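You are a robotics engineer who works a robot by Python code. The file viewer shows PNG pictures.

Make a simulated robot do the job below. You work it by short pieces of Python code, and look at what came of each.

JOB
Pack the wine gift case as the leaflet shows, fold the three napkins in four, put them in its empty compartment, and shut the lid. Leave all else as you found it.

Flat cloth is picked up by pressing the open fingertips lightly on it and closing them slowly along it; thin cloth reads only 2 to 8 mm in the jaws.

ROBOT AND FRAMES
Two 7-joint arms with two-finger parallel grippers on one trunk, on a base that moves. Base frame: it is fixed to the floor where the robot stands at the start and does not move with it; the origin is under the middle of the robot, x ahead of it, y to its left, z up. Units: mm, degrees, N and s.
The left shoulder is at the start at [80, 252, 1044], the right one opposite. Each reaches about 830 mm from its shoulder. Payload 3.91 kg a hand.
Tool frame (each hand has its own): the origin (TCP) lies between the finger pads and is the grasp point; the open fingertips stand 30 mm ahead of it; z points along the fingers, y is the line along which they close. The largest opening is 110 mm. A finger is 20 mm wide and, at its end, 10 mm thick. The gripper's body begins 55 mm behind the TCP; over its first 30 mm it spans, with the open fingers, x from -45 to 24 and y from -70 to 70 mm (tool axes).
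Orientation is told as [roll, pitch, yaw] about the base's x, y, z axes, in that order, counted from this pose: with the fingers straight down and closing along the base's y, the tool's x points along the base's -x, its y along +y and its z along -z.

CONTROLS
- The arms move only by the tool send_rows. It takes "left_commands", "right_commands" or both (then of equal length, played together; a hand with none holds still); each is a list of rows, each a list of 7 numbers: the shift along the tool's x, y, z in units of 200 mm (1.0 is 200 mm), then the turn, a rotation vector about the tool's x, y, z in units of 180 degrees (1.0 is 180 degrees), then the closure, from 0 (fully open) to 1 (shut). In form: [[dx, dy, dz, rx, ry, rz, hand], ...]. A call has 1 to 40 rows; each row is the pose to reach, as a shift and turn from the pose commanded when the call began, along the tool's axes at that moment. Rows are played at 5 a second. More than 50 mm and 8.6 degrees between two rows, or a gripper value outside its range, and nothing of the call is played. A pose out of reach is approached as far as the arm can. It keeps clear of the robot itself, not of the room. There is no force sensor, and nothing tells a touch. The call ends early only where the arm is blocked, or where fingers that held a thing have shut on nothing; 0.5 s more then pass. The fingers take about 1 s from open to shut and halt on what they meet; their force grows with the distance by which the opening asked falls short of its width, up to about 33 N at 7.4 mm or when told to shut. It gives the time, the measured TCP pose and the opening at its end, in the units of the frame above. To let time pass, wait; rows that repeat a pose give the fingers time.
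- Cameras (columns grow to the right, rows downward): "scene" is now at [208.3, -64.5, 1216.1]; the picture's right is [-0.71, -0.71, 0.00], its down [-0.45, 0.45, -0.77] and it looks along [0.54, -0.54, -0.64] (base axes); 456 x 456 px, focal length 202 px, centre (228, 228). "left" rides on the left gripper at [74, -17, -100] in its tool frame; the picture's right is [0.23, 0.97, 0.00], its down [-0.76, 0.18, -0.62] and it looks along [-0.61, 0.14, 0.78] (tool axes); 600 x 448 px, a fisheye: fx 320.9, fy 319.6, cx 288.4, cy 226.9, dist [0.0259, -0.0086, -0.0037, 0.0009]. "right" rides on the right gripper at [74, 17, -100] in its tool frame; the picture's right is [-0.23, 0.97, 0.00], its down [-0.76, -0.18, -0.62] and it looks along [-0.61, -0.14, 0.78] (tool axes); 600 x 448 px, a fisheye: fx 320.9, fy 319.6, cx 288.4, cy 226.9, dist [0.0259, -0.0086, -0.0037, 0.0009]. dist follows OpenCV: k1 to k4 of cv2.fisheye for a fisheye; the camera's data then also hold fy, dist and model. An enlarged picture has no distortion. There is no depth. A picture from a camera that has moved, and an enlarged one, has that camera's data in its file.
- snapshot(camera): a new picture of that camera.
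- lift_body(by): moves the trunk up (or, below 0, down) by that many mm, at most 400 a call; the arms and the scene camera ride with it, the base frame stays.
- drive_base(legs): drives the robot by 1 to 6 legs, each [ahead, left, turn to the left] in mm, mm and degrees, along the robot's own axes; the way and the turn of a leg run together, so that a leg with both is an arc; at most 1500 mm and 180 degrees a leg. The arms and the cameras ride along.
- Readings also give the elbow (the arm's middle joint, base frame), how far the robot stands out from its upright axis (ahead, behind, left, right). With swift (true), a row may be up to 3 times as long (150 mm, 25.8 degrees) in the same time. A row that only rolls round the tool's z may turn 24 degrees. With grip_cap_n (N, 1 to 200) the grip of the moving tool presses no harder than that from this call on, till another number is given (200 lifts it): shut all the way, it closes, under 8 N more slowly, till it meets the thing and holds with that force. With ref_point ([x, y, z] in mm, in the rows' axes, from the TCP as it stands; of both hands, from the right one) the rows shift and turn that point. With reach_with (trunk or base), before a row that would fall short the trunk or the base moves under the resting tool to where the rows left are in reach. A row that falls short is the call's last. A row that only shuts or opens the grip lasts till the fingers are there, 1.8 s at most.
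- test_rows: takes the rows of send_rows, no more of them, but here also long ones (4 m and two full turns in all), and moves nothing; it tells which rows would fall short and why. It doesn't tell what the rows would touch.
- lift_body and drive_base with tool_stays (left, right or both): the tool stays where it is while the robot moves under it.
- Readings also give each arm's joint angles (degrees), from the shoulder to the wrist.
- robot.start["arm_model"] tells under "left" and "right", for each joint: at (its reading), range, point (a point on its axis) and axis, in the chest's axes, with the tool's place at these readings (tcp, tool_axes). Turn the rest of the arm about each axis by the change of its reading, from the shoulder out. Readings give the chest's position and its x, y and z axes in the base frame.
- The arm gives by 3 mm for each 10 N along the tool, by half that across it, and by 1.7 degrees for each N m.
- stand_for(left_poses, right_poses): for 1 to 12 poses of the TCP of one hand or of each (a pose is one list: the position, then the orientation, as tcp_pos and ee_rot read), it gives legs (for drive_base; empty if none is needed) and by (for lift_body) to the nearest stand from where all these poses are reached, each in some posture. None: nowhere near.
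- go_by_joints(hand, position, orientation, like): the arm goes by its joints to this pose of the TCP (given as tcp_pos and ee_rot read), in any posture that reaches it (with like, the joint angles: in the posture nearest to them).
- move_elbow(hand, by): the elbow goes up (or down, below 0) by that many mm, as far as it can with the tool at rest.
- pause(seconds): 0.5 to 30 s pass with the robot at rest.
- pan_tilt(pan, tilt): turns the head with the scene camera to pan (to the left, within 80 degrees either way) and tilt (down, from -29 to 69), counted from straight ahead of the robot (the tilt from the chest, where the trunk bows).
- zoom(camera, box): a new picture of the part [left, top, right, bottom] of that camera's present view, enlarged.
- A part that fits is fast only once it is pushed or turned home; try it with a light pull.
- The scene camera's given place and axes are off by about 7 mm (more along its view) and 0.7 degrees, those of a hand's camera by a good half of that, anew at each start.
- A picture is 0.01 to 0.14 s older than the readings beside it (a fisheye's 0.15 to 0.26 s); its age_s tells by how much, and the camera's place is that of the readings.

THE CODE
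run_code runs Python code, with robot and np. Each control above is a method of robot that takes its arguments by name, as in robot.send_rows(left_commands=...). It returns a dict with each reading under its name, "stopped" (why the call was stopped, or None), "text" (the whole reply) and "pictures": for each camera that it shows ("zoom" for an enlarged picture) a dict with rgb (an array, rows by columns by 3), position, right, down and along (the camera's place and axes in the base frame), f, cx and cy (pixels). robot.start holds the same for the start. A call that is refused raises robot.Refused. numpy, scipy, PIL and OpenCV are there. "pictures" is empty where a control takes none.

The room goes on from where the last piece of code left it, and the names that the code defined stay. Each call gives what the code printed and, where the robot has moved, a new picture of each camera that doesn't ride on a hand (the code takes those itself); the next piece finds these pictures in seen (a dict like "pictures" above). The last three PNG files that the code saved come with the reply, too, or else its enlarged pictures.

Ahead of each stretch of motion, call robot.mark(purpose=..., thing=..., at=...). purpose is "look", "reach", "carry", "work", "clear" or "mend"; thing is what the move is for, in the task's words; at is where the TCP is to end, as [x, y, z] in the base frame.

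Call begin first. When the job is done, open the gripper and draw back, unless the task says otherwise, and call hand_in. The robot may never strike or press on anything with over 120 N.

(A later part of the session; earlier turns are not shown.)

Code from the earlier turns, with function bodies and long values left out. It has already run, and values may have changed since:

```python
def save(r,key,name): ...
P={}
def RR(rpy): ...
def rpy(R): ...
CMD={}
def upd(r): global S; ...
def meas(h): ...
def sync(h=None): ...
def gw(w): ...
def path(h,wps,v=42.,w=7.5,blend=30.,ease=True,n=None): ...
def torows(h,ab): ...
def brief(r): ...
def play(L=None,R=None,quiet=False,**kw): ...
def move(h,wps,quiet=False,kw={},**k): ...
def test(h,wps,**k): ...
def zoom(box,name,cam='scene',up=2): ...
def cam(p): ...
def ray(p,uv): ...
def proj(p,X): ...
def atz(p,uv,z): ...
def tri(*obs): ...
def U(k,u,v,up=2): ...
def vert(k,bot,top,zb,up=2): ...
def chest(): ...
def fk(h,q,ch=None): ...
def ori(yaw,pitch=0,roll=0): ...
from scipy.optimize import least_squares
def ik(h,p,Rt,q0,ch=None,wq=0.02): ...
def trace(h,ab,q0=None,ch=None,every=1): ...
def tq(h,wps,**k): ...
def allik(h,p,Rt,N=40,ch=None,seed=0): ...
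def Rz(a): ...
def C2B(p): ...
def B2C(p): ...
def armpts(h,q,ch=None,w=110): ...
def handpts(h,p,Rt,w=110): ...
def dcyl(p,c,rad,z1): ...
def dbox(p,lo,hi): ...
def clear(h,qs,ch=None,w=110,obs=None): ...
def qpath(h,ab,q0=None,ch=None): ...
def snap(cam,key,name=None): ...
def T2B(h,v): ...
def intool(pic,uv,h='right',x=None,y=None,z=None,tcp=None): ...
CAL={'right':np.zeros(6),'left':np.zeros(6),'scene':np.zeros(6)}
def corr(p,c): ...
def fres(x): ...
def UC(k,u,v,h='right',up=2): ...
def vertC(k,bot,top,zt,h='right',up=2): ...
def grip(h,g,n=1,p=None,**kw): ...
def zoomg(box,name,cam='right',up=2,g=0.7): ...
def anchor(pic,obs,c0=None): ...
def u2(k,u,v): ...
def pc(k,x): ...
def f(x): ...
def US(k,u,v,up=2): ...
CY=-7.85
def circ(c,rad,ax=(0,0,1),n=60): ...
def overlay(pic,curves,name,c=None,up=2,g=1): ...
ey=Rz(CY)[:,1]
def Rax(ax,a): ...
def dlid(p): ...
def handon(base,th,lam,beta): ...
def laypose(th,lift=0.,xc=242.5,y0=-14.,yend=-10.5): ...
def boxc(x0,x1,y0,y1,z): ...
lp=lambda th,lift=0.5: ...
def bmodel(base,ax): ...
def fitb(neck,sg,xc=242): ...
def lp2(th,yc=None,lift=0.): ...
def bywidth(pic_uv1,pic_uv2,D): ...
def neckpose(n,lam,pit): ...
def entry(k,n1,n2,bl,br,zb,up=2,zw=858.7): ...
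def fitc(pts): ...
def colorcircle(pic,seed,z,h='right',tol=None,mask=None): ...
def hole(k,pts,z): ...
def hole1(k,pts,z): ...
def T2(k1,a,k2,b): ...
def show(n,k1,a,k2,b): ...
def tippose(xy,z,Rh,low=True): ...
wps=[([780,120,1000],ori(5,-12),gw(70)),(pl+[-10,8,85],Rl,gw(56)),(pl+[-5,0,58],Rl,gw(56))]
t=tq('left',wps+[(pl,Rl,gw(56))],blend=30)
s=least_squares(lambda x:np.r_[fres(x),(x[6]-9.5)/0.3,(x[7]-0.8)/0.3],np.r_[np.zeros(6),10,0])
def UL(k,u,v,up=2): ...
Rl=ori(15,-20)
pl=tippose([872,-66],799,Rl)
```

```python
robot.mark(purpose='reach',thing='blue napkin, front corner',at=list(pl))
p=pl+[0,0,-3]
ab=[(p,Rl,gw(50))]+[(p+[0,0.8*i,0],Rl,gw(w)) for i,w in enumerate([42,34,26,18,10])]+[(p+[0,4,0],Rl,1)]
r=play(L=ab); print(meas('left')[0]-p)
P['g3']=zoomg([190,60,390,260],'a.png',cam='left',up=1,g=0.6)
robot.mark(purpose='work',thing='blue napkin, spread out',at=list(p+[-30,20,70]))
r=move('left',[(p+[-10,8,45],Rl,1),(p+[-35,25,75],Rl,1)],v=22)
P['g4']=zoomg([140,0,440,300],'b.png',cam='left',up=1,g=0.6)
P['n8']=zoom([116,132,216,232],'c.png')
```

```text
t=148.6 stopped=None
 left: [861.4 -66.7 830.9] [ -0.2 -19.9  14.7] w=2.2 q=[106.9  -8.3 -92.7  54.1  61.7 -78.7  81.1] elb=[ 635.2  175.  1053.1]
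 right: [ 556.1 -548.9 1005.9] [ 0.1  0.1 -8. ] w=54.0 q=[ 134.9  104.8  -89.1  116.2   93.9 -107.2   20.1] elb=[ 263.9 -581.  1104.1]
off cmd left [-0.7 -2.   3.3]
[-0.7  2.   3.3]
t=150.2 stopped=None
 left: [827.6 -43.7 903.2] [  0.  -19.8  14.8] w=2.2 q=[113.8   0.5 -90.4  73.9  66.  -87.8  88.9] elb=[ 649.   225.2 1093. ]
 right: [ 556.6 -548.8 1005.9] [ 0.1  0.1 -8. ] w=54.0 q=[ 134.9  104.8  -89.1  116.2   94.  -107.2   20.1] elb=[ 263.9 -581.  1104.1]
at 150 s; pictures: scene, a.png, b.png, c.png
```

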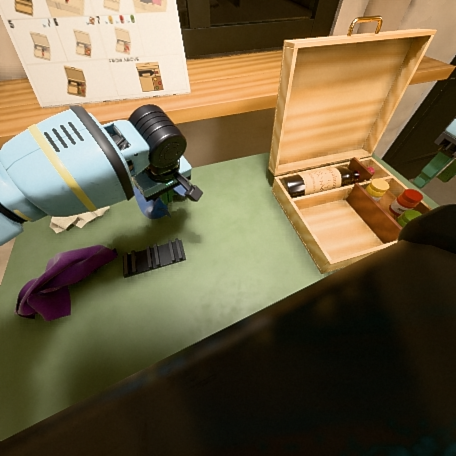

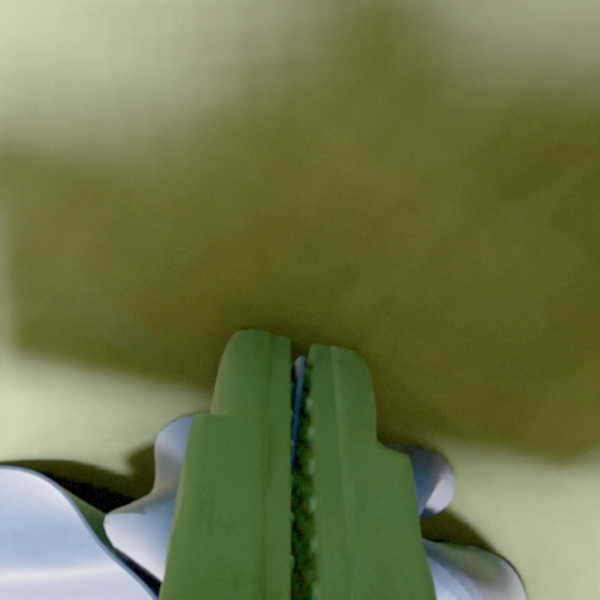

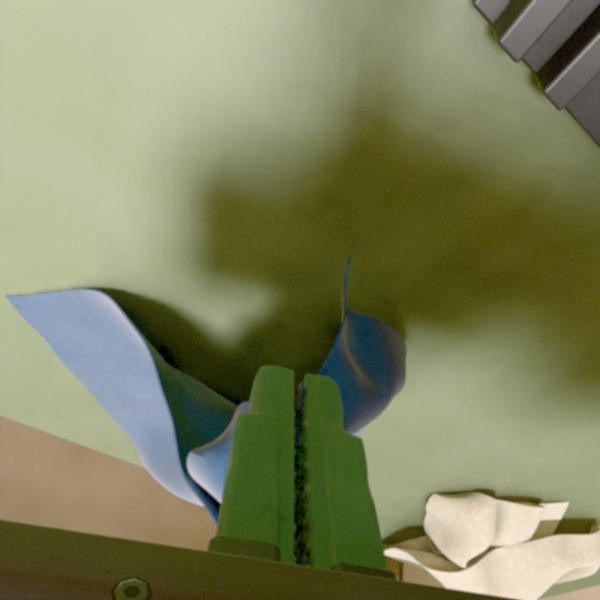

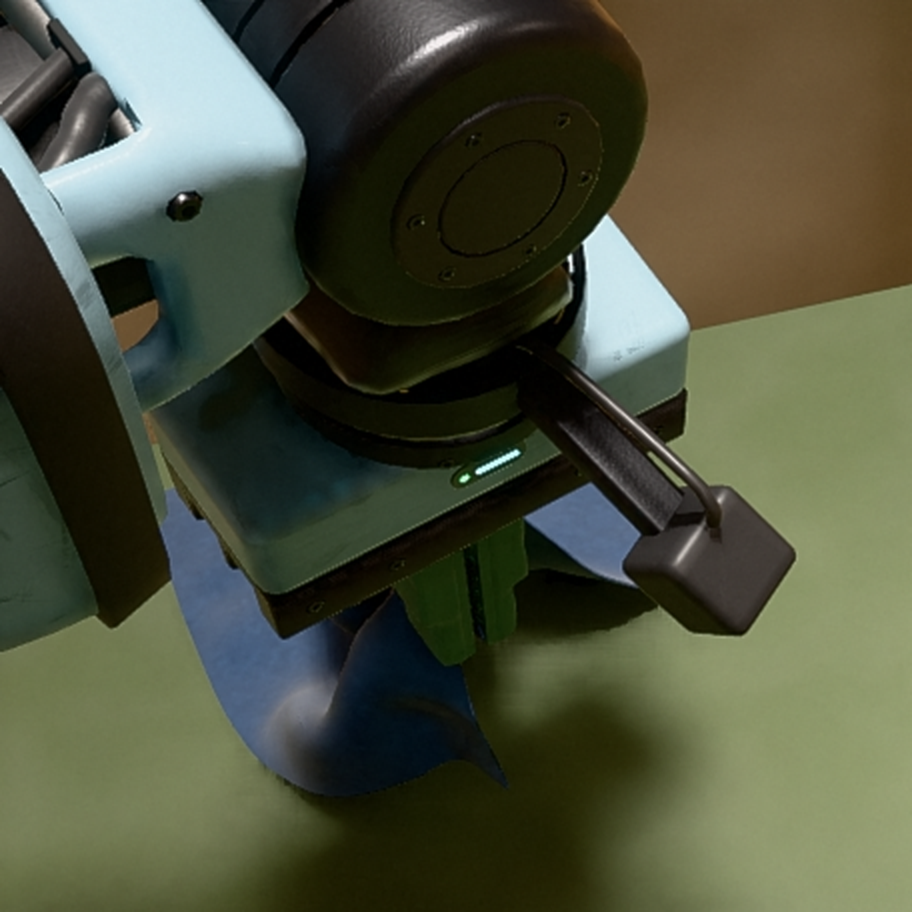

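```python
print(atz(*UL('g4',7,296,up=1),801))
Rl=ori(-45,-20); pl=np.array([820,52,895])
Rr=ori(-10,-22); prh=np.array([850,-215,935])
abL=path('left',[(pl,Rl,1)],v=20,w=5)
abR=path('right',[([720,-330,1000],ori(-8,-10),gw(54)),(prh,Rr,gw(54))],blend=40)
n=max(len(abL),len(abR)); abL=path('left',[(pl,Rl,1)],n=n)
clear('right',qpath('right',abR),w=54)
print(robot.test_rows(left_commands=torows('left',abL),right_commands=torows('right',abR+[abR[-1]]*(n-len(abR))))['text'])
r=play(L=abL,R=abR)
P['g5']=zoomg([100,0,500,330],'a.png',cam='left',up=1,g=0.6)
P['g6']=zoomg([100,0,560,330],'b.png',cam='right',g=0.6)
```

```text
[ 923.4 -147.7  801. ]
{'lid': (38, 'body', 9), 'case': (92, 'finger', 8), 'table': (105, 'finger', 12)}
every row is in reach
t=153.6 stopped=None
 left: [820.   51.5 895.2] [  0.1 -20.1 -45. ] w=2.2 q=[111.6  25.5 -89.1  92.8  76.  -69.9  23.8] elb=[ 627.8  369.  1085.2]
 right: [ 850.6 -214.5  934.3] [  0.  -21.9  -9.8] w=54.0 q=[122.2  40.3 -97.2  97.9  71.8 -77.   70.3] elb=[ 590.  -443.8 1136. ]
at 154 s; pictures: scene, a.png, b.png
```

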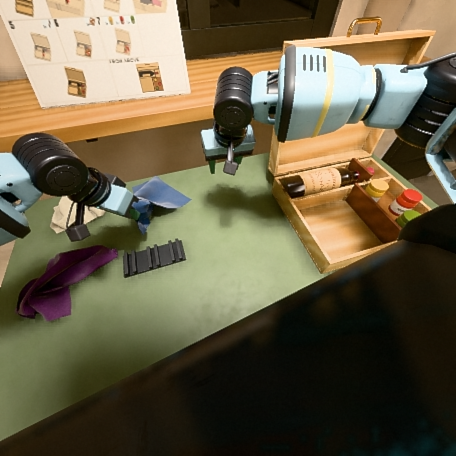

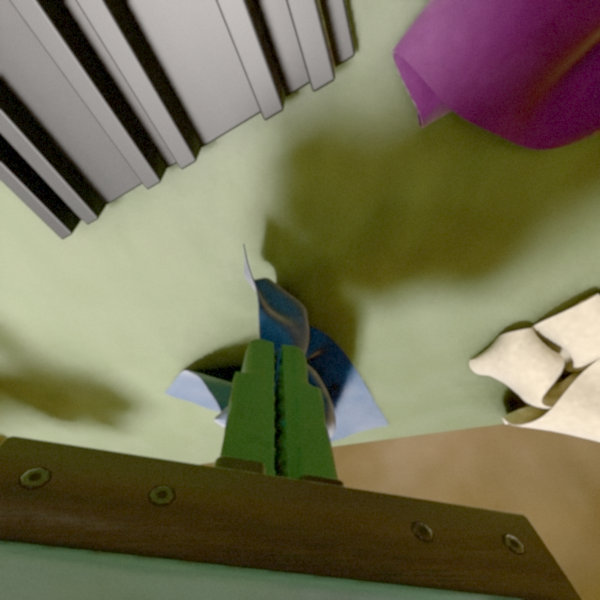

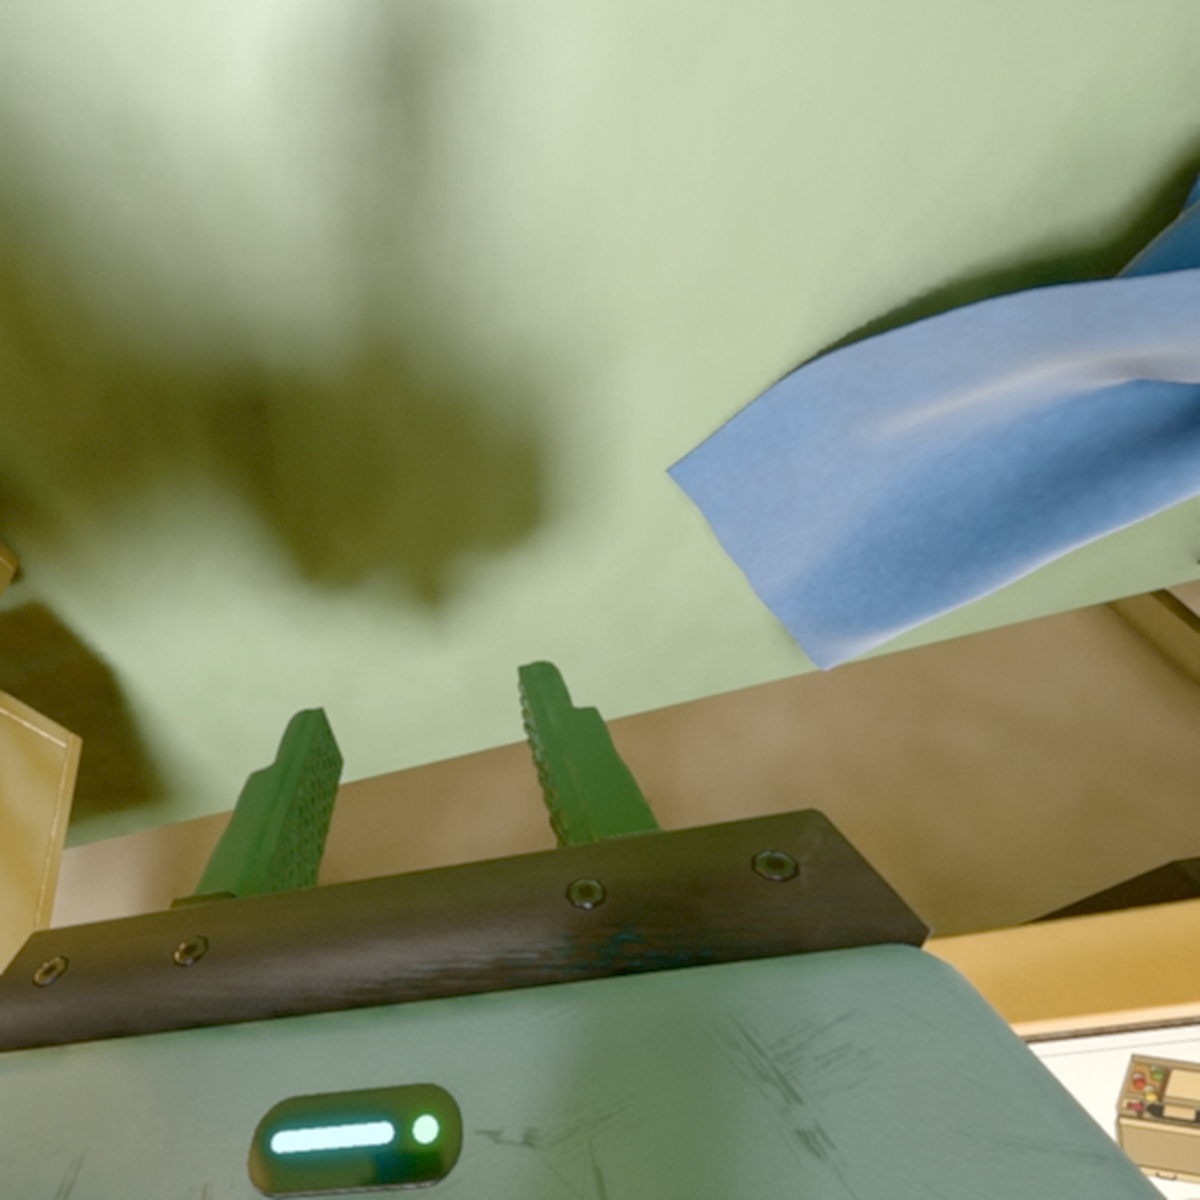

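```python
P['n9']=zoomg([120,160,200,240],'a.png',cam='scene',g=0.7)
snap('right','R12','b.png')
P['g7']=zoomg([190,110,380,300],'c.png',cam='left',up=1,g=0.6)
print(atz(*UC('g6',667,470),800),atz(*UC('g6',825,670),800),atz(*UC('g6',800,365),802))
```

```text
[ 890.9 -118.2  800. ] [1053.3  -28.5  800. ] [872. -77. 802.]
at 154 s; pictures: a.png, b.png, c.png
```

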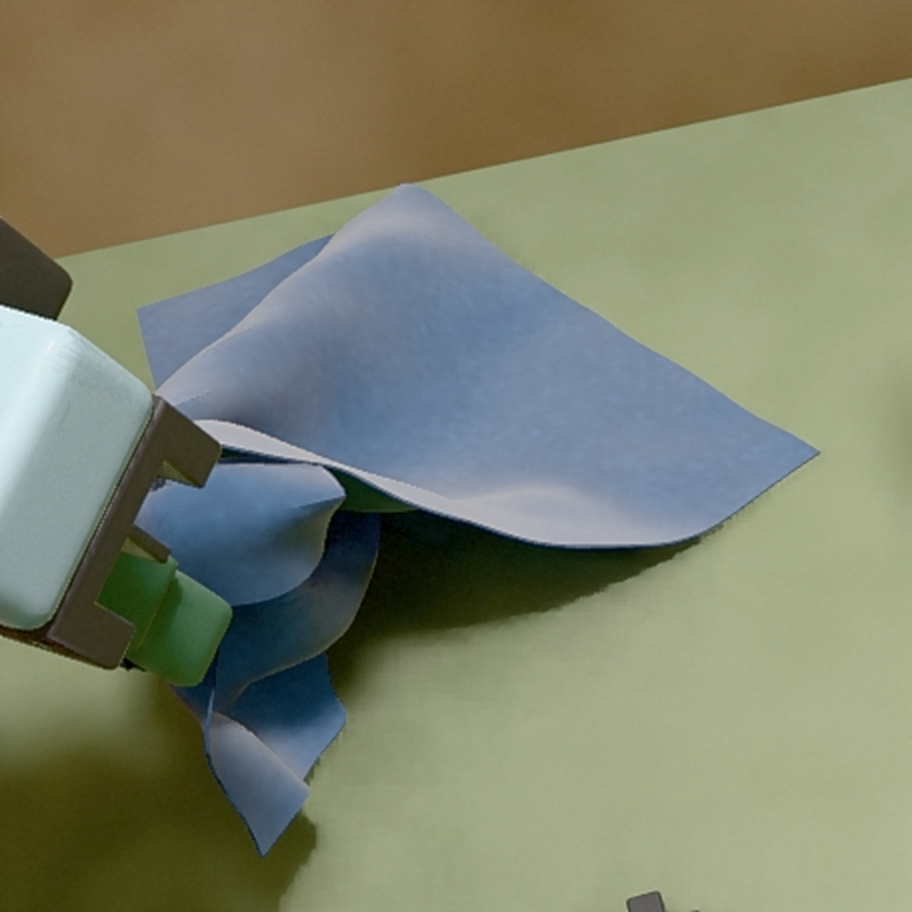

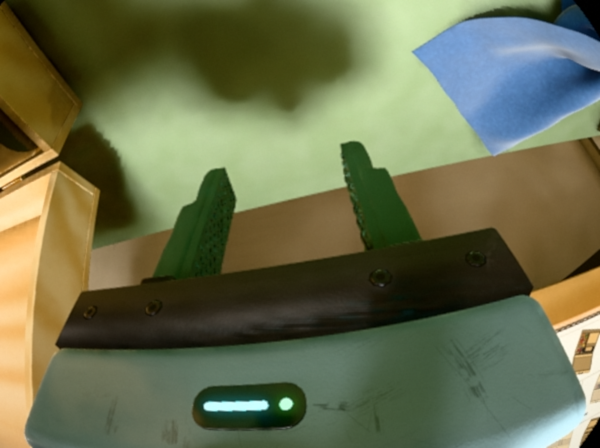

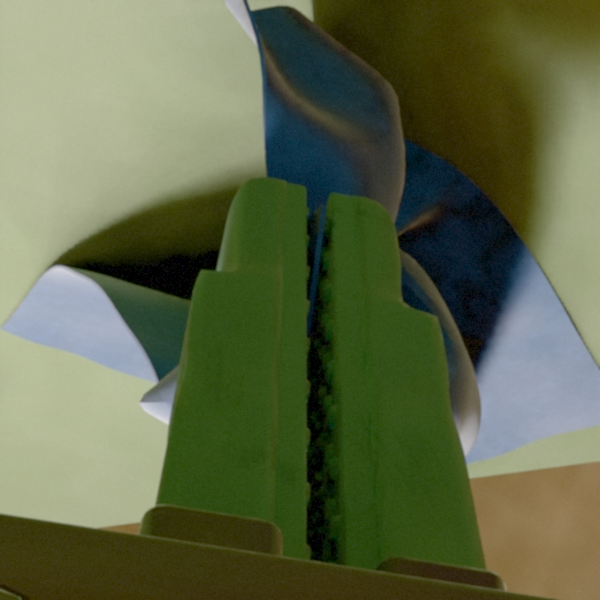

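```python
b0=np.array([891,-118.2]); e1=np.array([-0.42,0.907]); e2=np.array([0.907,0.42])
Rr=ori(115,0); pr=tippose(b0+17*e1+11*e2,800,Rr)
wps=[(pr+[-5,-12,60],Rr,gw(44)),(pr+[0,0,22],Rr,gw(44))]
t=tq('right',wps+[(pr,Rr,gw(44))],w=16); print(t)
def path_roll(h,wps,**k): return path(h,wps,**k)
if 'every row' in t:
    robot.mark(purpose='reach',thing='blue napkin, second corner',at=list(pr))
    r=move('right',wps,blend=15,w=8.3)
    P['g8']=zoomg([160,20,420,280],'a.png',cam='right',up=1,g=0.6)
```

```text
every row is in reach
t=157.6 stopped=None
 left: [820.2  51.3 895. ] [  0.1 -20.  -44.9] w=2.2 q=[112.3  25.5 -90.1  92.7  76.5 -69.3  24.1] elb=[ 628.1  368.9 1089.3]
 right: [894.3 -97.4 852.3] [  0.1   0.  115. ] w=45.1 q=[114.    9.6 -98.5  51.4  92.6 -80.4 -73.1] elb=[ 649.1 -277.9 1092.8]
at 158 s; pictures: scene, a.png
```

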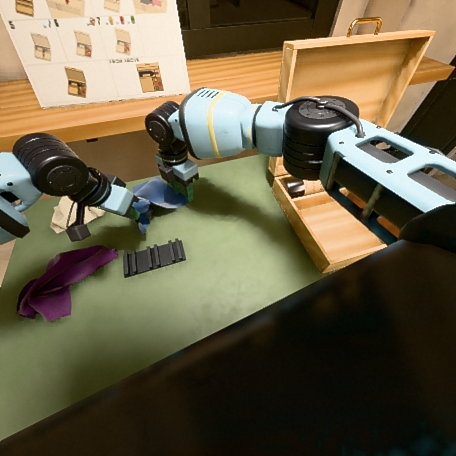

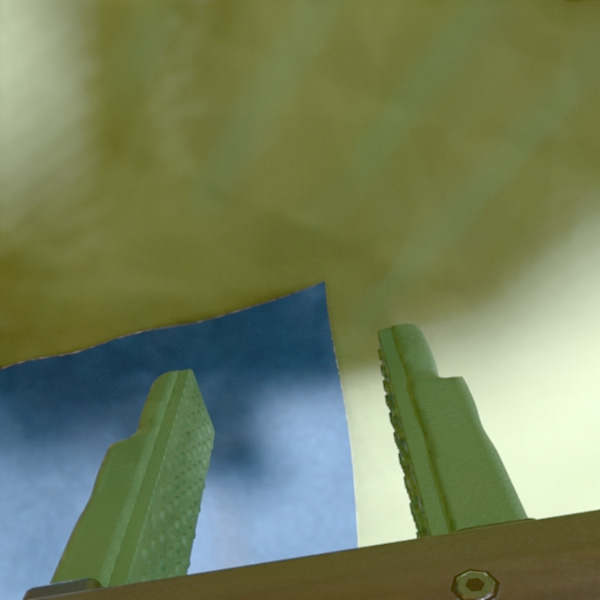

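```python
b0h=atz(*UC('g8',325,282,up=1),805); print(b0h)
pr=tippose(b0h[:2]+17*e1+11*e2,801,Rr)
r=move('right',[(pr,Rr,gw(44))],v=10); dz=meas('right')[0][2]-pr[2]; print(dz)
def pinch(h,p,Rh,w0,press=2.5,shift=(0,0,0),steps=None):
    """p: TCP at contact; closes slowly while pressing"""
    p=np.array(p,float)-[0,0,press]; ws=list(np.arange(w0-8,8,-8.)); ab=[(p,Rh,gw(w0))] if np.linalg.norm(CMD[h]['p']-p)>0.8 else []
    ab+=[(p+np.array(shift)*(i+1)/(len(ws)+1),Rh,gw(w)) for i,w in enumerate(ws)]+[(p+np.array(shift),Rh,1)]
    return ab
if dz>1.2:
    r=play(R=pinch('right',pr+[0,0,dz],Rr,44))
    P['g9']=zoomg([190,60,390,260],'a.png',cam='right',up=1,g=0.6)
```

```text
[ 890.8 -118.4  805. ]
t=158.7 stopped=None
 left: [819.9  51.4 895.2] [  0.1 -20.1 -44.9] w=2.2 q=[112.3  25.5 -90.1  92.7  76.5 -69.3  24.1] elb=[ 628.1  368.9 1089.3]
 right: [894.1 -97.8 833.7] [ -0.2   0.1 114.9] w=45.1 q=[112.1   9.2 -98.5  50.3  91.3 -78.7 -73.3] elb=[ 648.2 -275.2 1082.1]
2.7000000000000455
t=170.3 stopped=None
 left: [819.9  51.4 895.1] [  0.1 -20.  -44.9] w=2.2 q=[112.3  25.5 -90.1  92.7  76.5 -69.3  24.1] elb=[ 628.1  368.9 1089.3]
 right: [894.2 -98.3 833.9] [ -0.3  -0.1 114.9] w=2.2 q=[112.1   9.4 -98.3  50.5  91.3 -78.7 -73.5] elb=[ 648.2 -275.9 1080.9]
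at 170 s; pictures: scene, a.png
```

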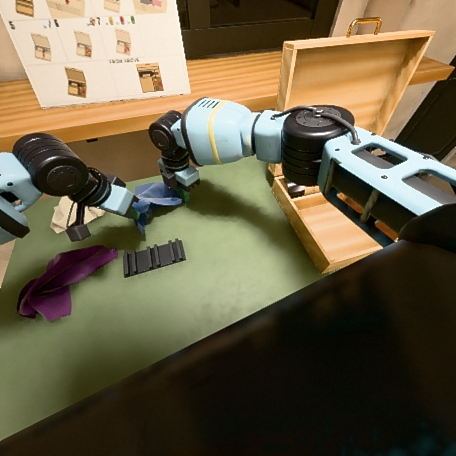

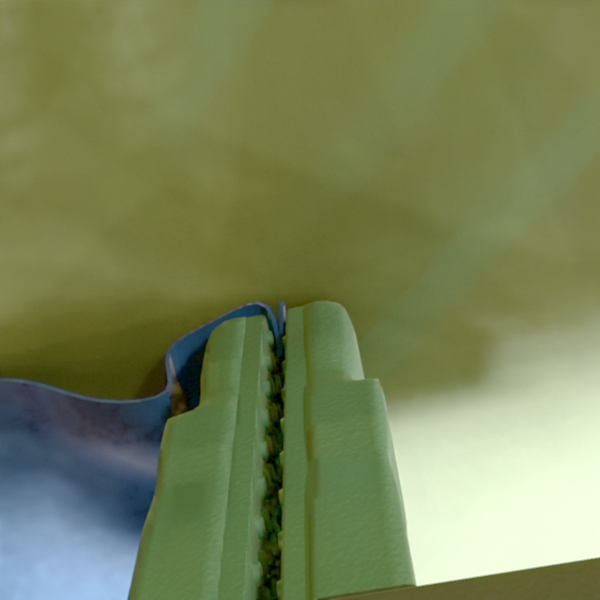

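```python
def RW(h,tilt,pit=0): return Rax(ey,-tilt)@ori(CY+(-90 if h=='left' else 90),pit)
def tipW(h,u,v,z,tilt,pit=0):
    Rh=RW(h,tilt,pit); return C2B([u,v,z])-Rh[:,2]*30,Rh
def both(wl,wr,v=36,w=7,**k):
    n=max(len(path('left',wl,v=v,w=w,**k)),len(path('right',wr,v=v,w=w,**k)))
    return path('left',wl,v=v,w=w,n=n,**k),path('right',wr,v=v,w=w,n=n,**k)
def tb(L,R):
    if len(L)>40:
        ii=np.linspace(0,len(L)-1,40).astype(int); L=[L[i] for i in ii]; R=[R[i] for i in ii]
    return robot.test_rows(left_commands=torows('left',L),right_commands=torows('right',R))['text']
def sep(L,R): return np.round([np.linalg.norm(a[0]+a[1][:,2]*30-b[0]-b[1][:,2]*30) for a,b in zip(L,R)])
wl=[(*tipW('left',285,345,170,15),1),(*tipW('left',235,265,270,25),1)]
wr=[(*tipW('right',320,170,140,10),1),(*tipW('right',235,75,270,25),1)]
L,R_=both(wl,wr,v=28); print(sep(L,R_),tb(L,R_)); clear('right',qpath('right',R_),w=2)
```

```text
[171. 172. 174. 177. 181. 186. 191. 196. 200. 198. 196. 194. 192. 191. 190.] every row is in reach
{'lid': (64, 'cam', 7), 'case': (165, 'upper', 0), 'table': (10, 'finger', 0)}
at 170 s; pictures: scene
```

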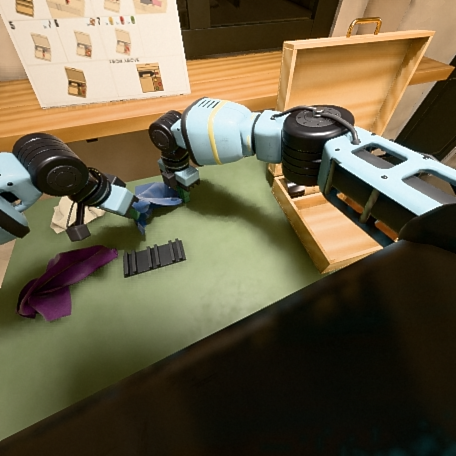

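```python
wr=[(*tipW('right',315,178,150,10),1),(*tipW('right',235,80,270,25),1)]
L,R_=both(wl,wr,v=28); print(sep(L,R_))
robot.mark(purpose='work',thing='blue napkin, spread out',at=list(wr[-1][0]))
r=play(L=L,R=R_)
P['n10']=zoom([130,60,330,260],'a.png')
```

```text
[170. 169. 169. 170. 172. 176. 180. 185. 190. 189. 188. 187. 186. 185. 185.]
t=173.9 stopped=None
 left: [ 778.8  -89.2 1096.2] [ 24.8   0.  -97.8] w=2.2 q=[136.5  -0.5 -86.6  80.6  83.8 -89.  -16.4] elb=[ 631.1  220.1 1227.8]
 right: [ 754.  -272.5 1096.4] [-24.9   0.   82.1] w=2.2 q=[142.7  56.7 -92.6 116.8  87.  -90.5 -22.6] elb=[ 507.  -513.1 1206. ]
at 174 s; pictures: scene, a.png
```

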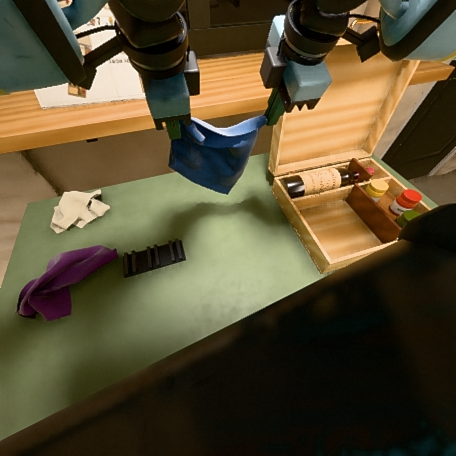

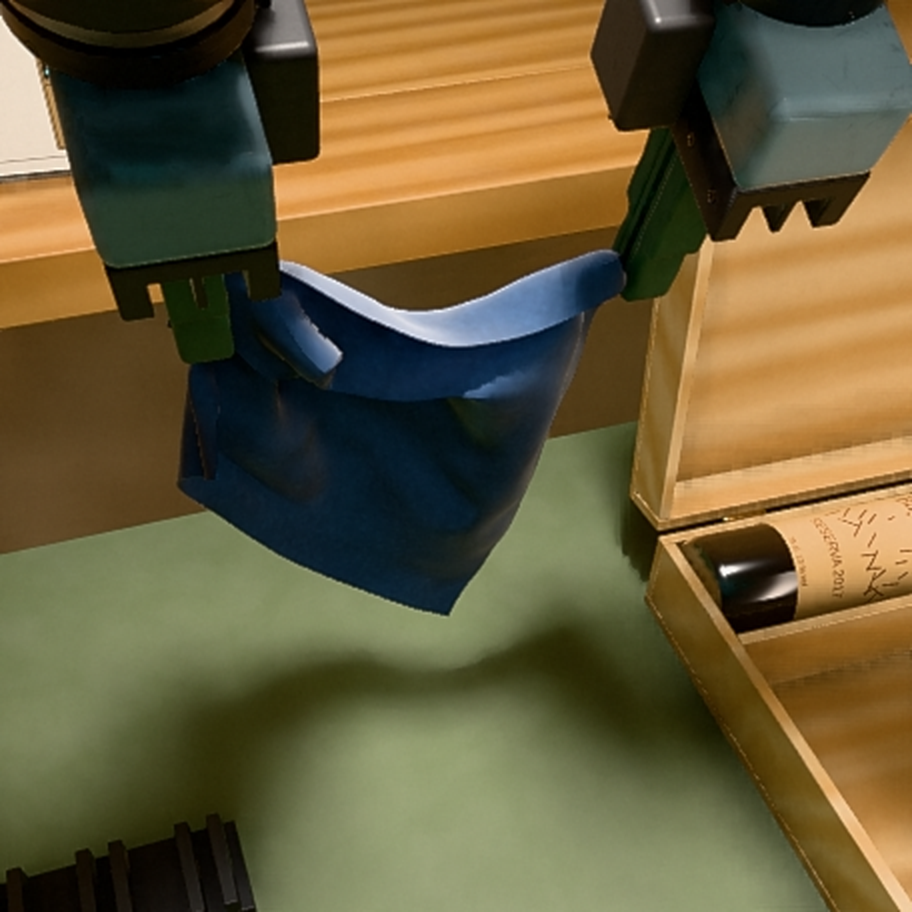

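```python
P['n11']=zoomg([158,105,228,175],'a.png',cam='scene',g=0.5)
P['g10']=zoomg([150,0,450,300],'b.png',cam='left',g=0.55)
P['g11']=zoomg([150,20,450,320],'c.png',cam='right',up=1,g=0.55)
```

```text
at 174 s; pictures: a.png, b.png, c.png
```

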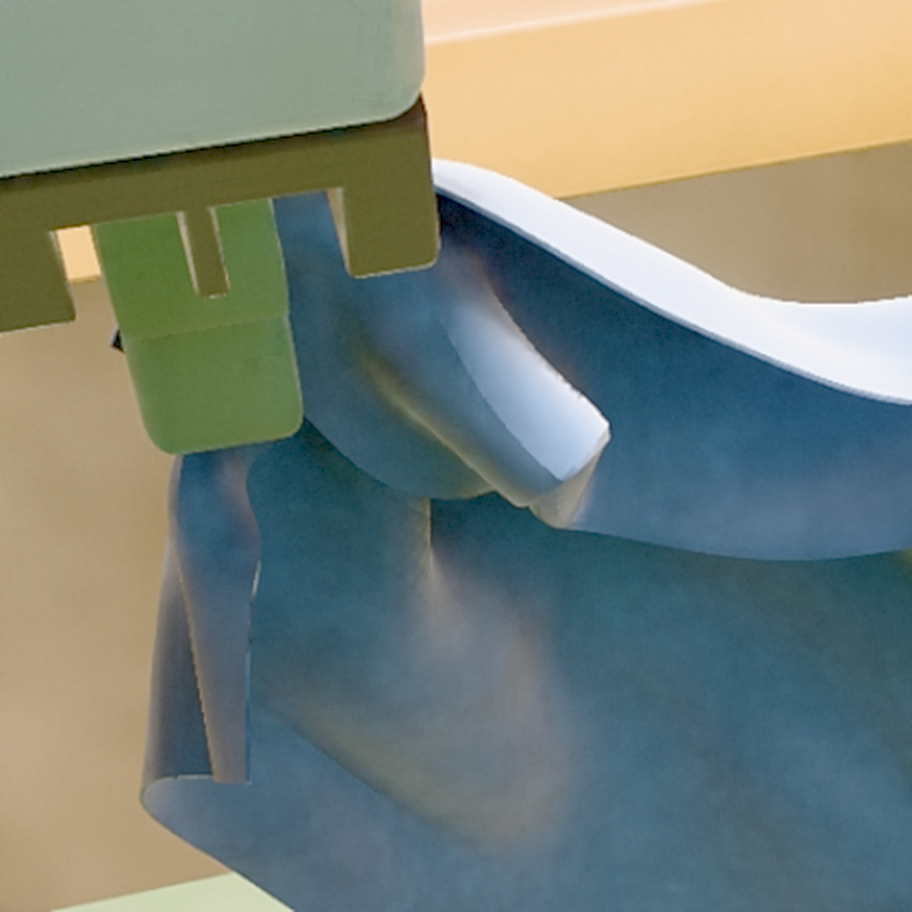

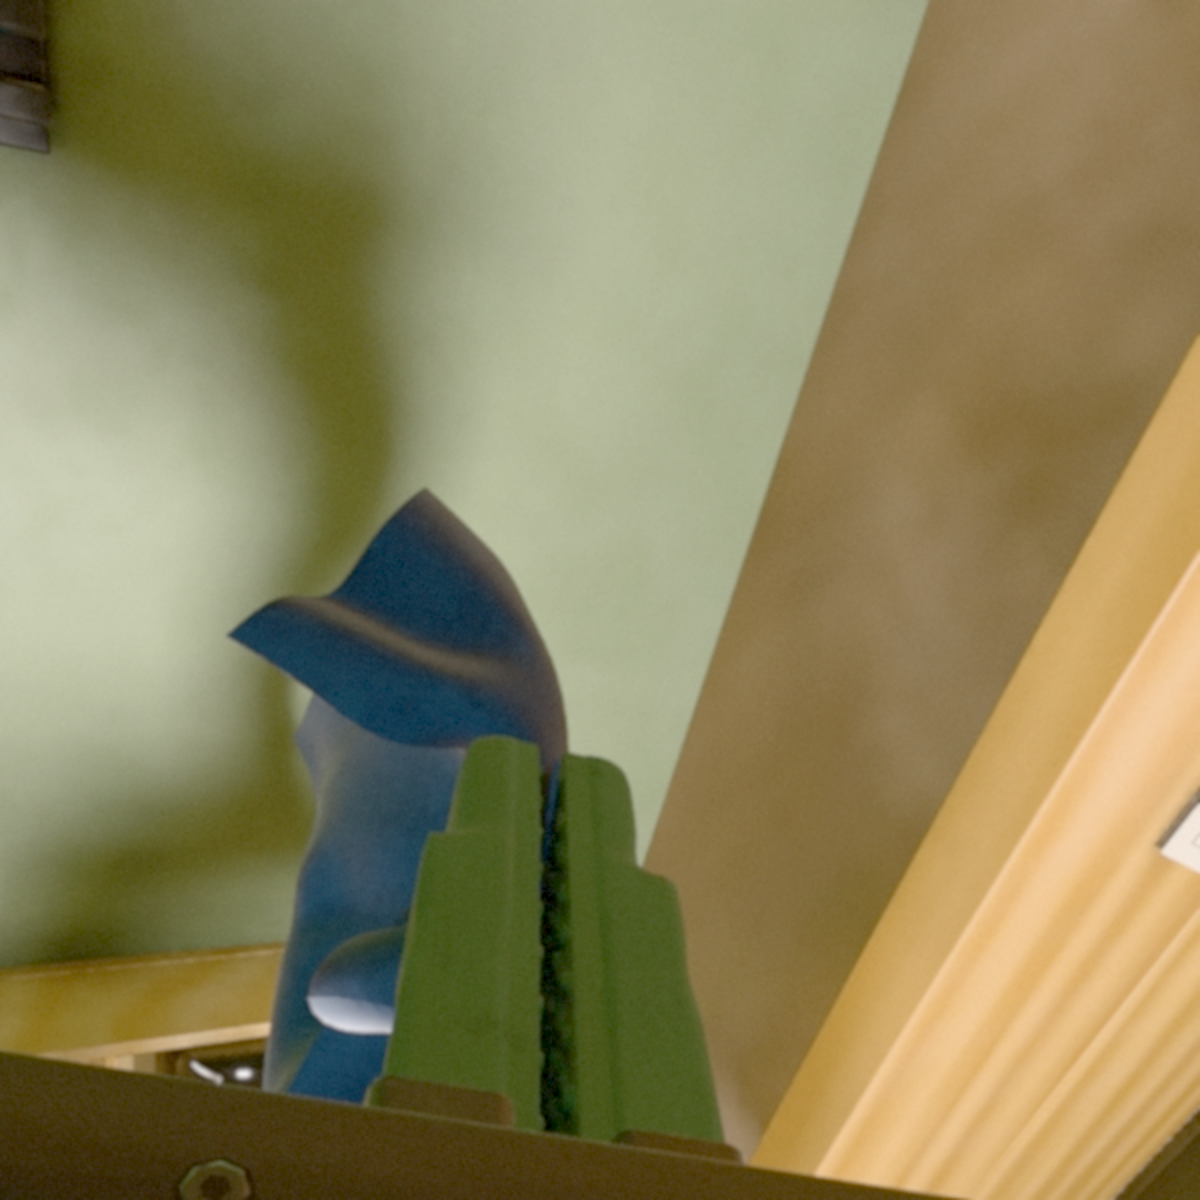

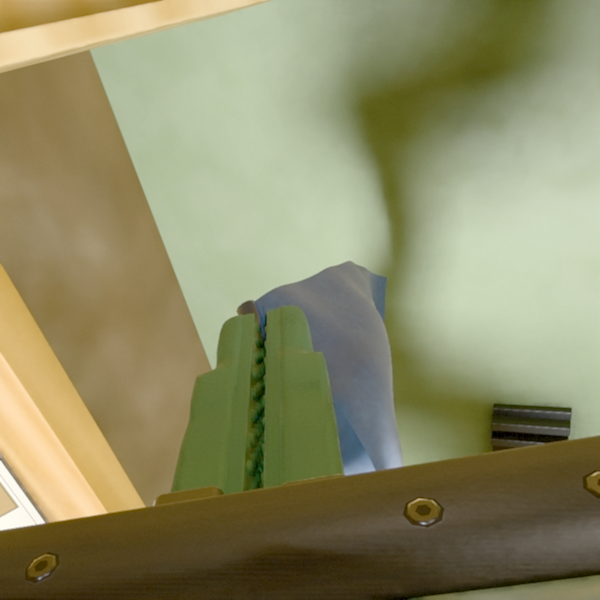

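```python
br=tri(US('n10',449,615),UC('g11',386,278,up=1),UL('g10',296,737)); print('bottom right',B2C(br[0]),br[1])
bl=tri(US('n11',250,782),UL('g10',228,635)); print('bottom left',B2C(bl[0]),bl[1])
k1=tri(US('n11',143,797),UL('g10',425,488)); print('kink',B2C(k1[0]),k1[1])
print(B2C(T2B('right',[0,0,30])),B2C(T2B('left',[0,0,30])),np.linalg.norm(br[0]-T2B('right',[0,0,30])),np.linalg.norm(br[0]-k1[0])+np.linalg.norm(bl[0]-k1[0]))
```

```text
bottom right [259.9 156.5  64.3] [2.5 1.6 3.8]
bottom left [197.3 273.5 236.6] [2. 2.]
kink [236.1 289.8 209.1] [2.1 2.1]
[235.2  79.6 270.4] [234.7 264.6 270.2] 221.33010307638435 248.49947223050773
at 174 s; pictures: none, as the robot has not moved
```

```python
robot.mark(purpose='mend',thing='blue napkin, left corner gripped with a second layer',at=list(tipW('left',235,320,180,0,-55)[0]))
grip('left',gw(40),quiet=True)
wl=[(*tipW('left',225,310,285,20,-10),gw(50)),(*tipW('left',230,325,200,0,-55),gw(56))]
wr=[(*tipW('right',235,125,345,28),1)]
L,R_=both(wl,wr,v=30); t=tb(L,R_); print(t); clear('right',qpath('right',R_),w=2)
if 'every row' in t:
    r=play(L=L,R=R_)
    P['n12']=zoom([150,40,330,220],'a.png')
    P['g12']=zoomg([150,0,450,300],'b.png',cam='left',up=1,g=0.55)
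```

```text
every row is in reach
{'lid': (95, 'body', 0), 'case': (223, 'finger', 0), 'table': (254, 'upper', 0)}
t=178.2 stopped=None
 left: [ 798.7   -6.3 1015.7] [ -0.1 -55.3 -97.6] w=56.3 q=[102.   25.3 -64.4  84.7 111.9 -66.2 -46.9] elb=[ 620.1  370.1 1045. ]
 right: [ 758.7 -227.2 1170.4] [-28.2  -0.1  82.1] w=2.2 q=[149.   47.2 -88.9 110.2  91.3 -95.6 -20. ] elb=[ 529.9 -475.  1248.1]
at 179 s; pictures: scene, a.png, b.png
```

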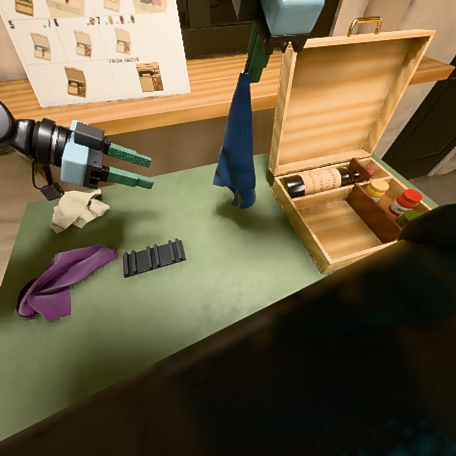

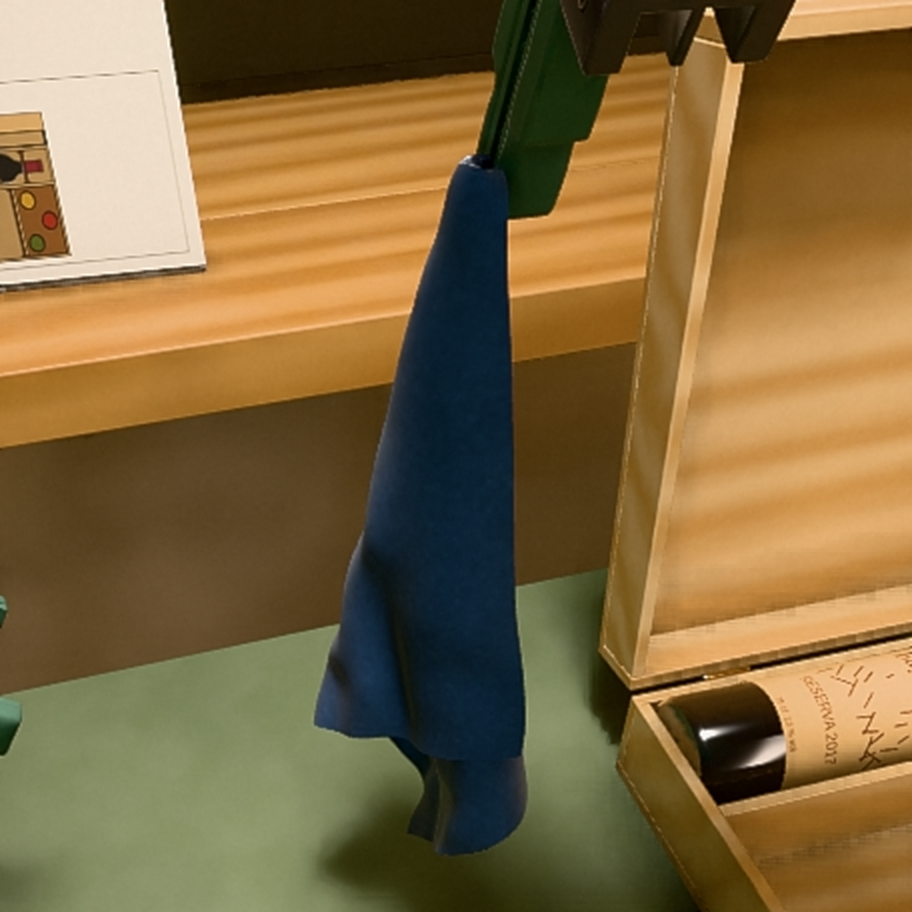

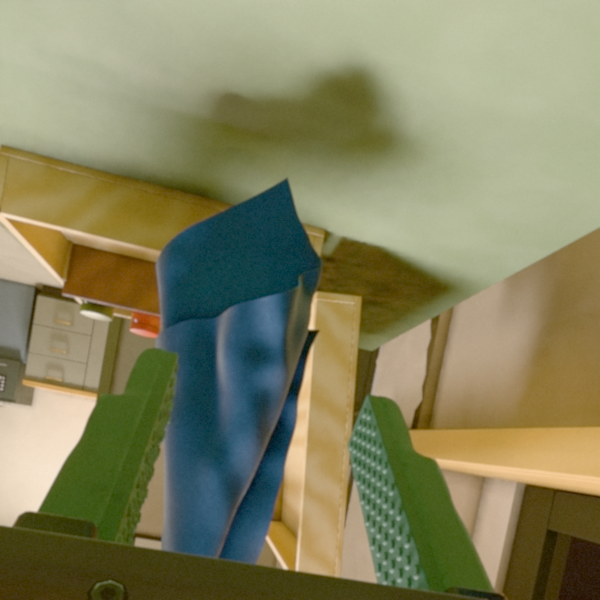

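```python
P['g13']=zoomg([215,75,335,195],'b.png',cam='left',up=1,g=0.45)
P['n13']=zoomg([205,150,270,215],'a.png',cam='scene',g=0.5)
for n,a,b in[('corner',(314,725),(321,268)),('bottom',(408,833),(288,179)),('edge',(390,738),(280,291))]:
    X,e=tri(US('n12',*a),UL('g12',*b,up=1)); print(n,B2C(X),e)
```

```text
corner [263.4 198.6 112.6] [3.9 3.9]
bottom [238.3 156.9  47.4] [2.6 2.6]
edge [243.9 164.9 117. ] [0.3 0.3]
at 181 s; pictures: b.png, a.png
```

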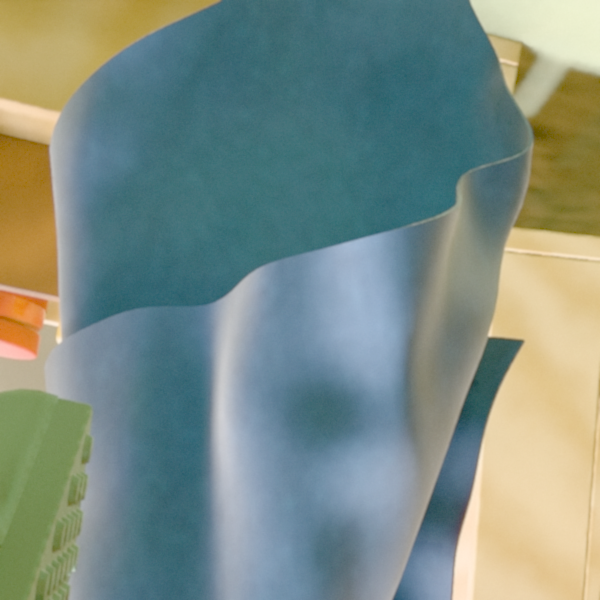

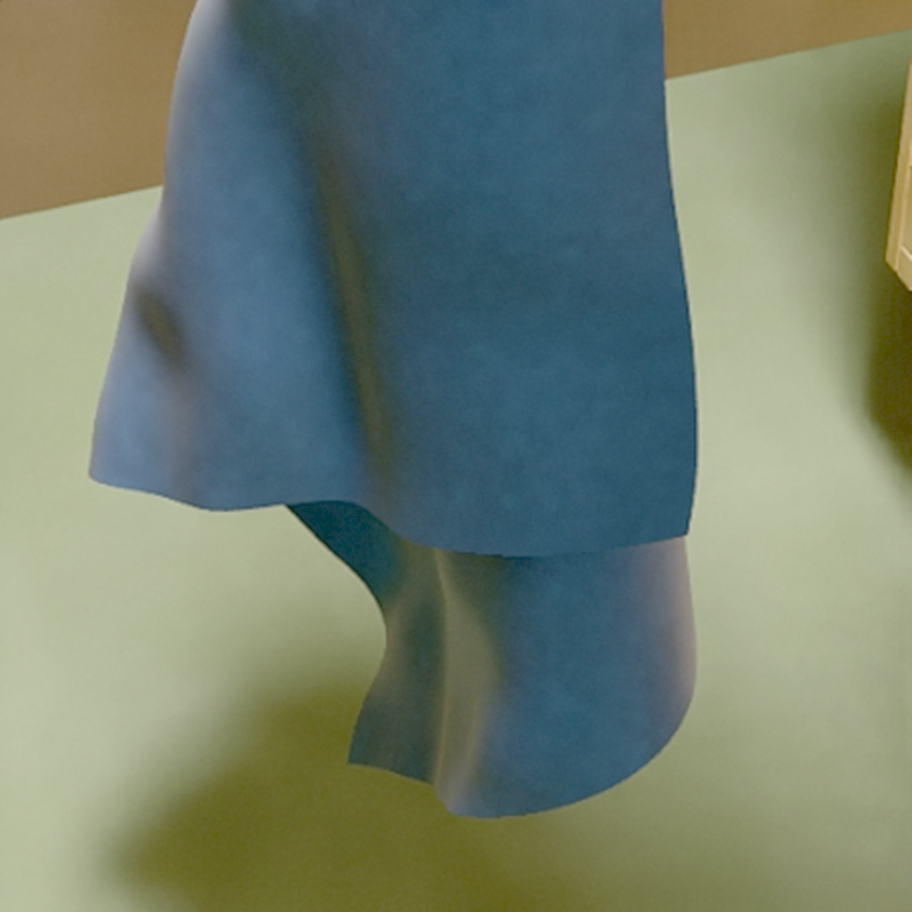

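```python
P['g14']=zoomg([230,20,420,210],'a.png',cam='right',g=0.5)
```

```text
at 181 s; pictures: a.png
```

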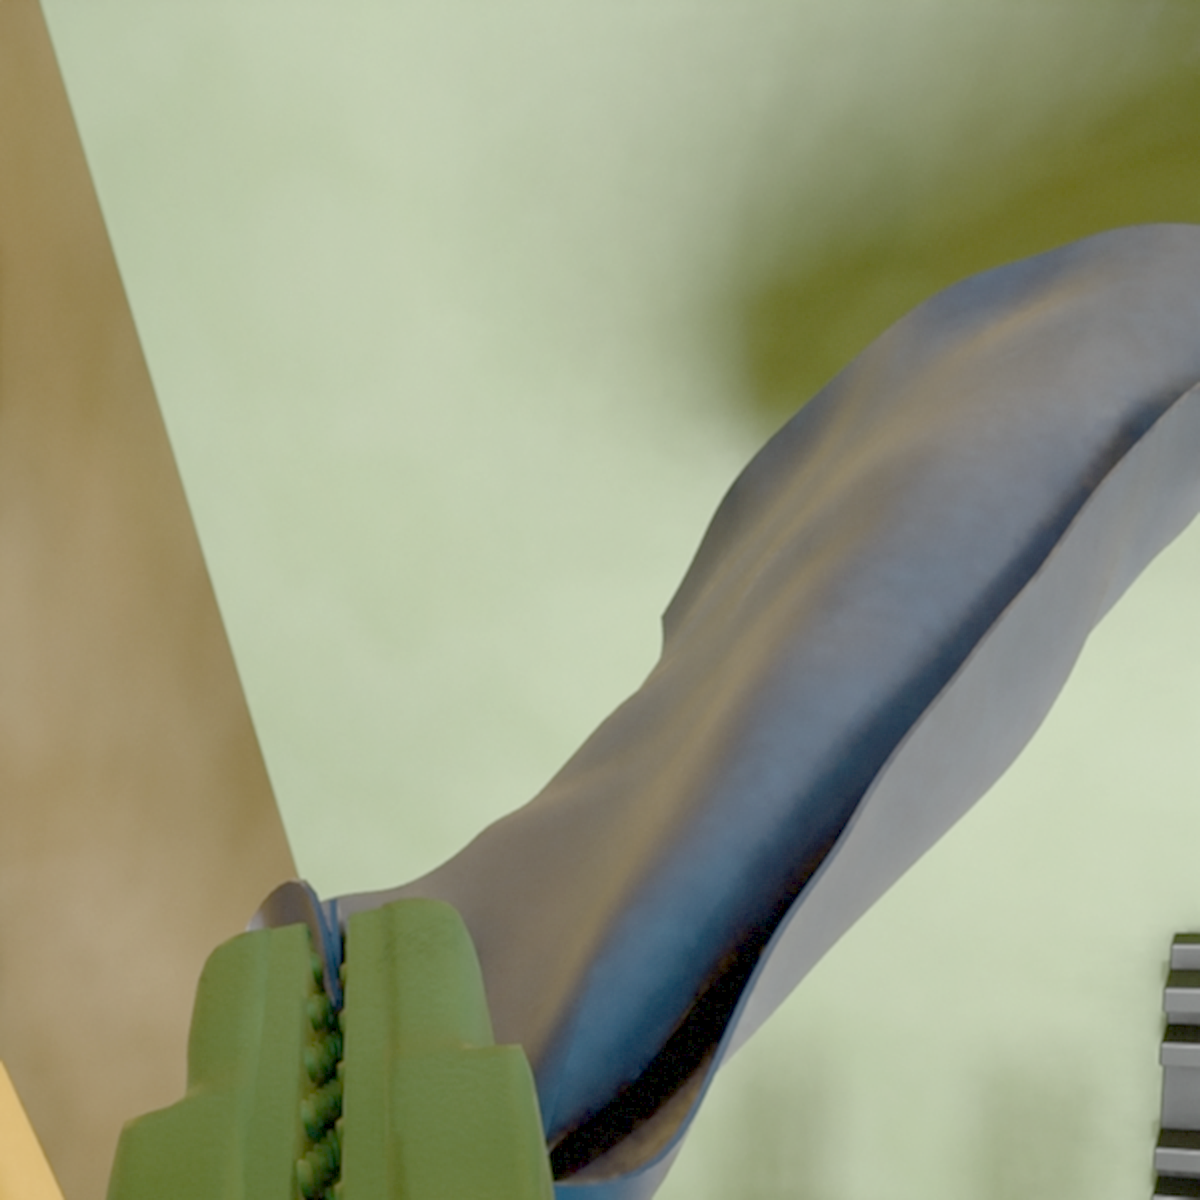

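```python
P['g15']=zoomg([300,10,480,190],'a.png',cam='right',up=1,g=0.5)
X,e=tri(UL('g13',523,340,up=1),UC('g14',662,617)); print('far corner',B2C(X),e,proj(corr(P['n13'],CAL['scene']),X)*2)
X,e=tri(UL('g13',62,342,up=1),US('n13',688,535)); print('near corner',B2C(X),e,proj(corr(P['g15'],CAL['right']),X))
X,e=tri(UL('g13',531,147,up=1),US('n13',288,505)); print('fold',B2C(X),e)
X,e=tri(UL('g13',457,200,up=1),US('n13',90,475)); print('fold',B2C(X),e)
```

```text
far corner [280.9 161.3 135. ] [3.4 3.4] [267.8 286.3]
near corner [178.2 122.2 151.3] [4. 4.] [398.  255.1]
fold [271.1 160.9  91.9] [0.7 0.7]
fold [253.3 202.1 122.4] [1.9 1.9]
at 181 s; pictures: a.png
```

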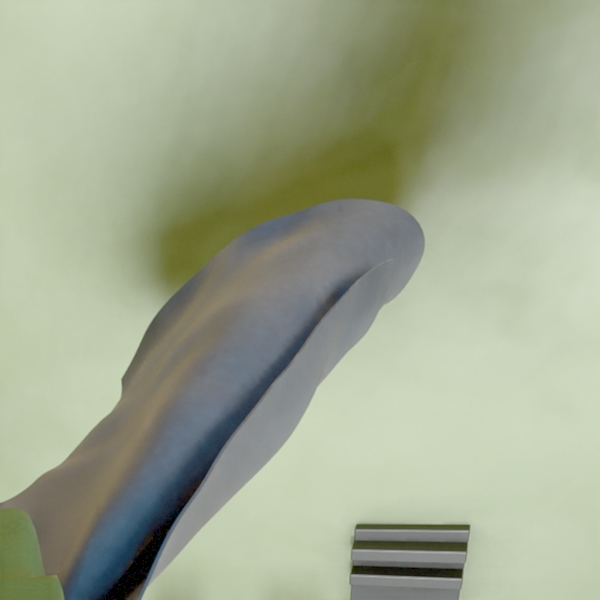

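```python
def RY(yaw,tilt=0,pit=0): return Rax(ey,-tilt)@ori(CY+yaw,pit)
def tipR(u,v,z,Rh): return C2B([u,v,z])-Rh[:,2]*30,Rh
wr=[(*tipR(245,135,365,RY(175,22)),1)]
wl=[(*tipR(170,285,185,RY(-62,0,-58)),gw(40))]
L,R_=both(wl,wr,v=25,w=6.5); t=tb(L,R_); print(t); clear('right',qpath('right',R_),w=2)
if 'every row' in t:
    r=play(L=L,R=R_)
    P['n14']=zoomg([180,110,290,220],'a.png',cam='scene',g=0.55)
    P['g16']=zoomg([170,0,410,240],'b.png',cam='left',g=0.5)
```

```text
every row is in reach
{'lid': (149, 'finger', 0), 'case': (263, 'upper', 0), 'table': (253, 'upper', 0)}
t=184.2 stopped=None
 left: [721.2 -38.3 999.6] [ -0.4 -58.1 -69.3] w=40.3 q=[100.9  32.8 -74.3 119.2  64.2 -46.   18.6] elb=[ 601.   408.9 1040.1]
 right: [ 773.1 -219.8 1191.8] [ -2.4  21.8 166.5] w=2.2 q=[ 147.8   42.2  -85.8   99.5   95.9 -100.6 -109.6] elb=[ 548.  -452.9 1254.1]
at 184 s; pictures: scene, a.png, b.png
```

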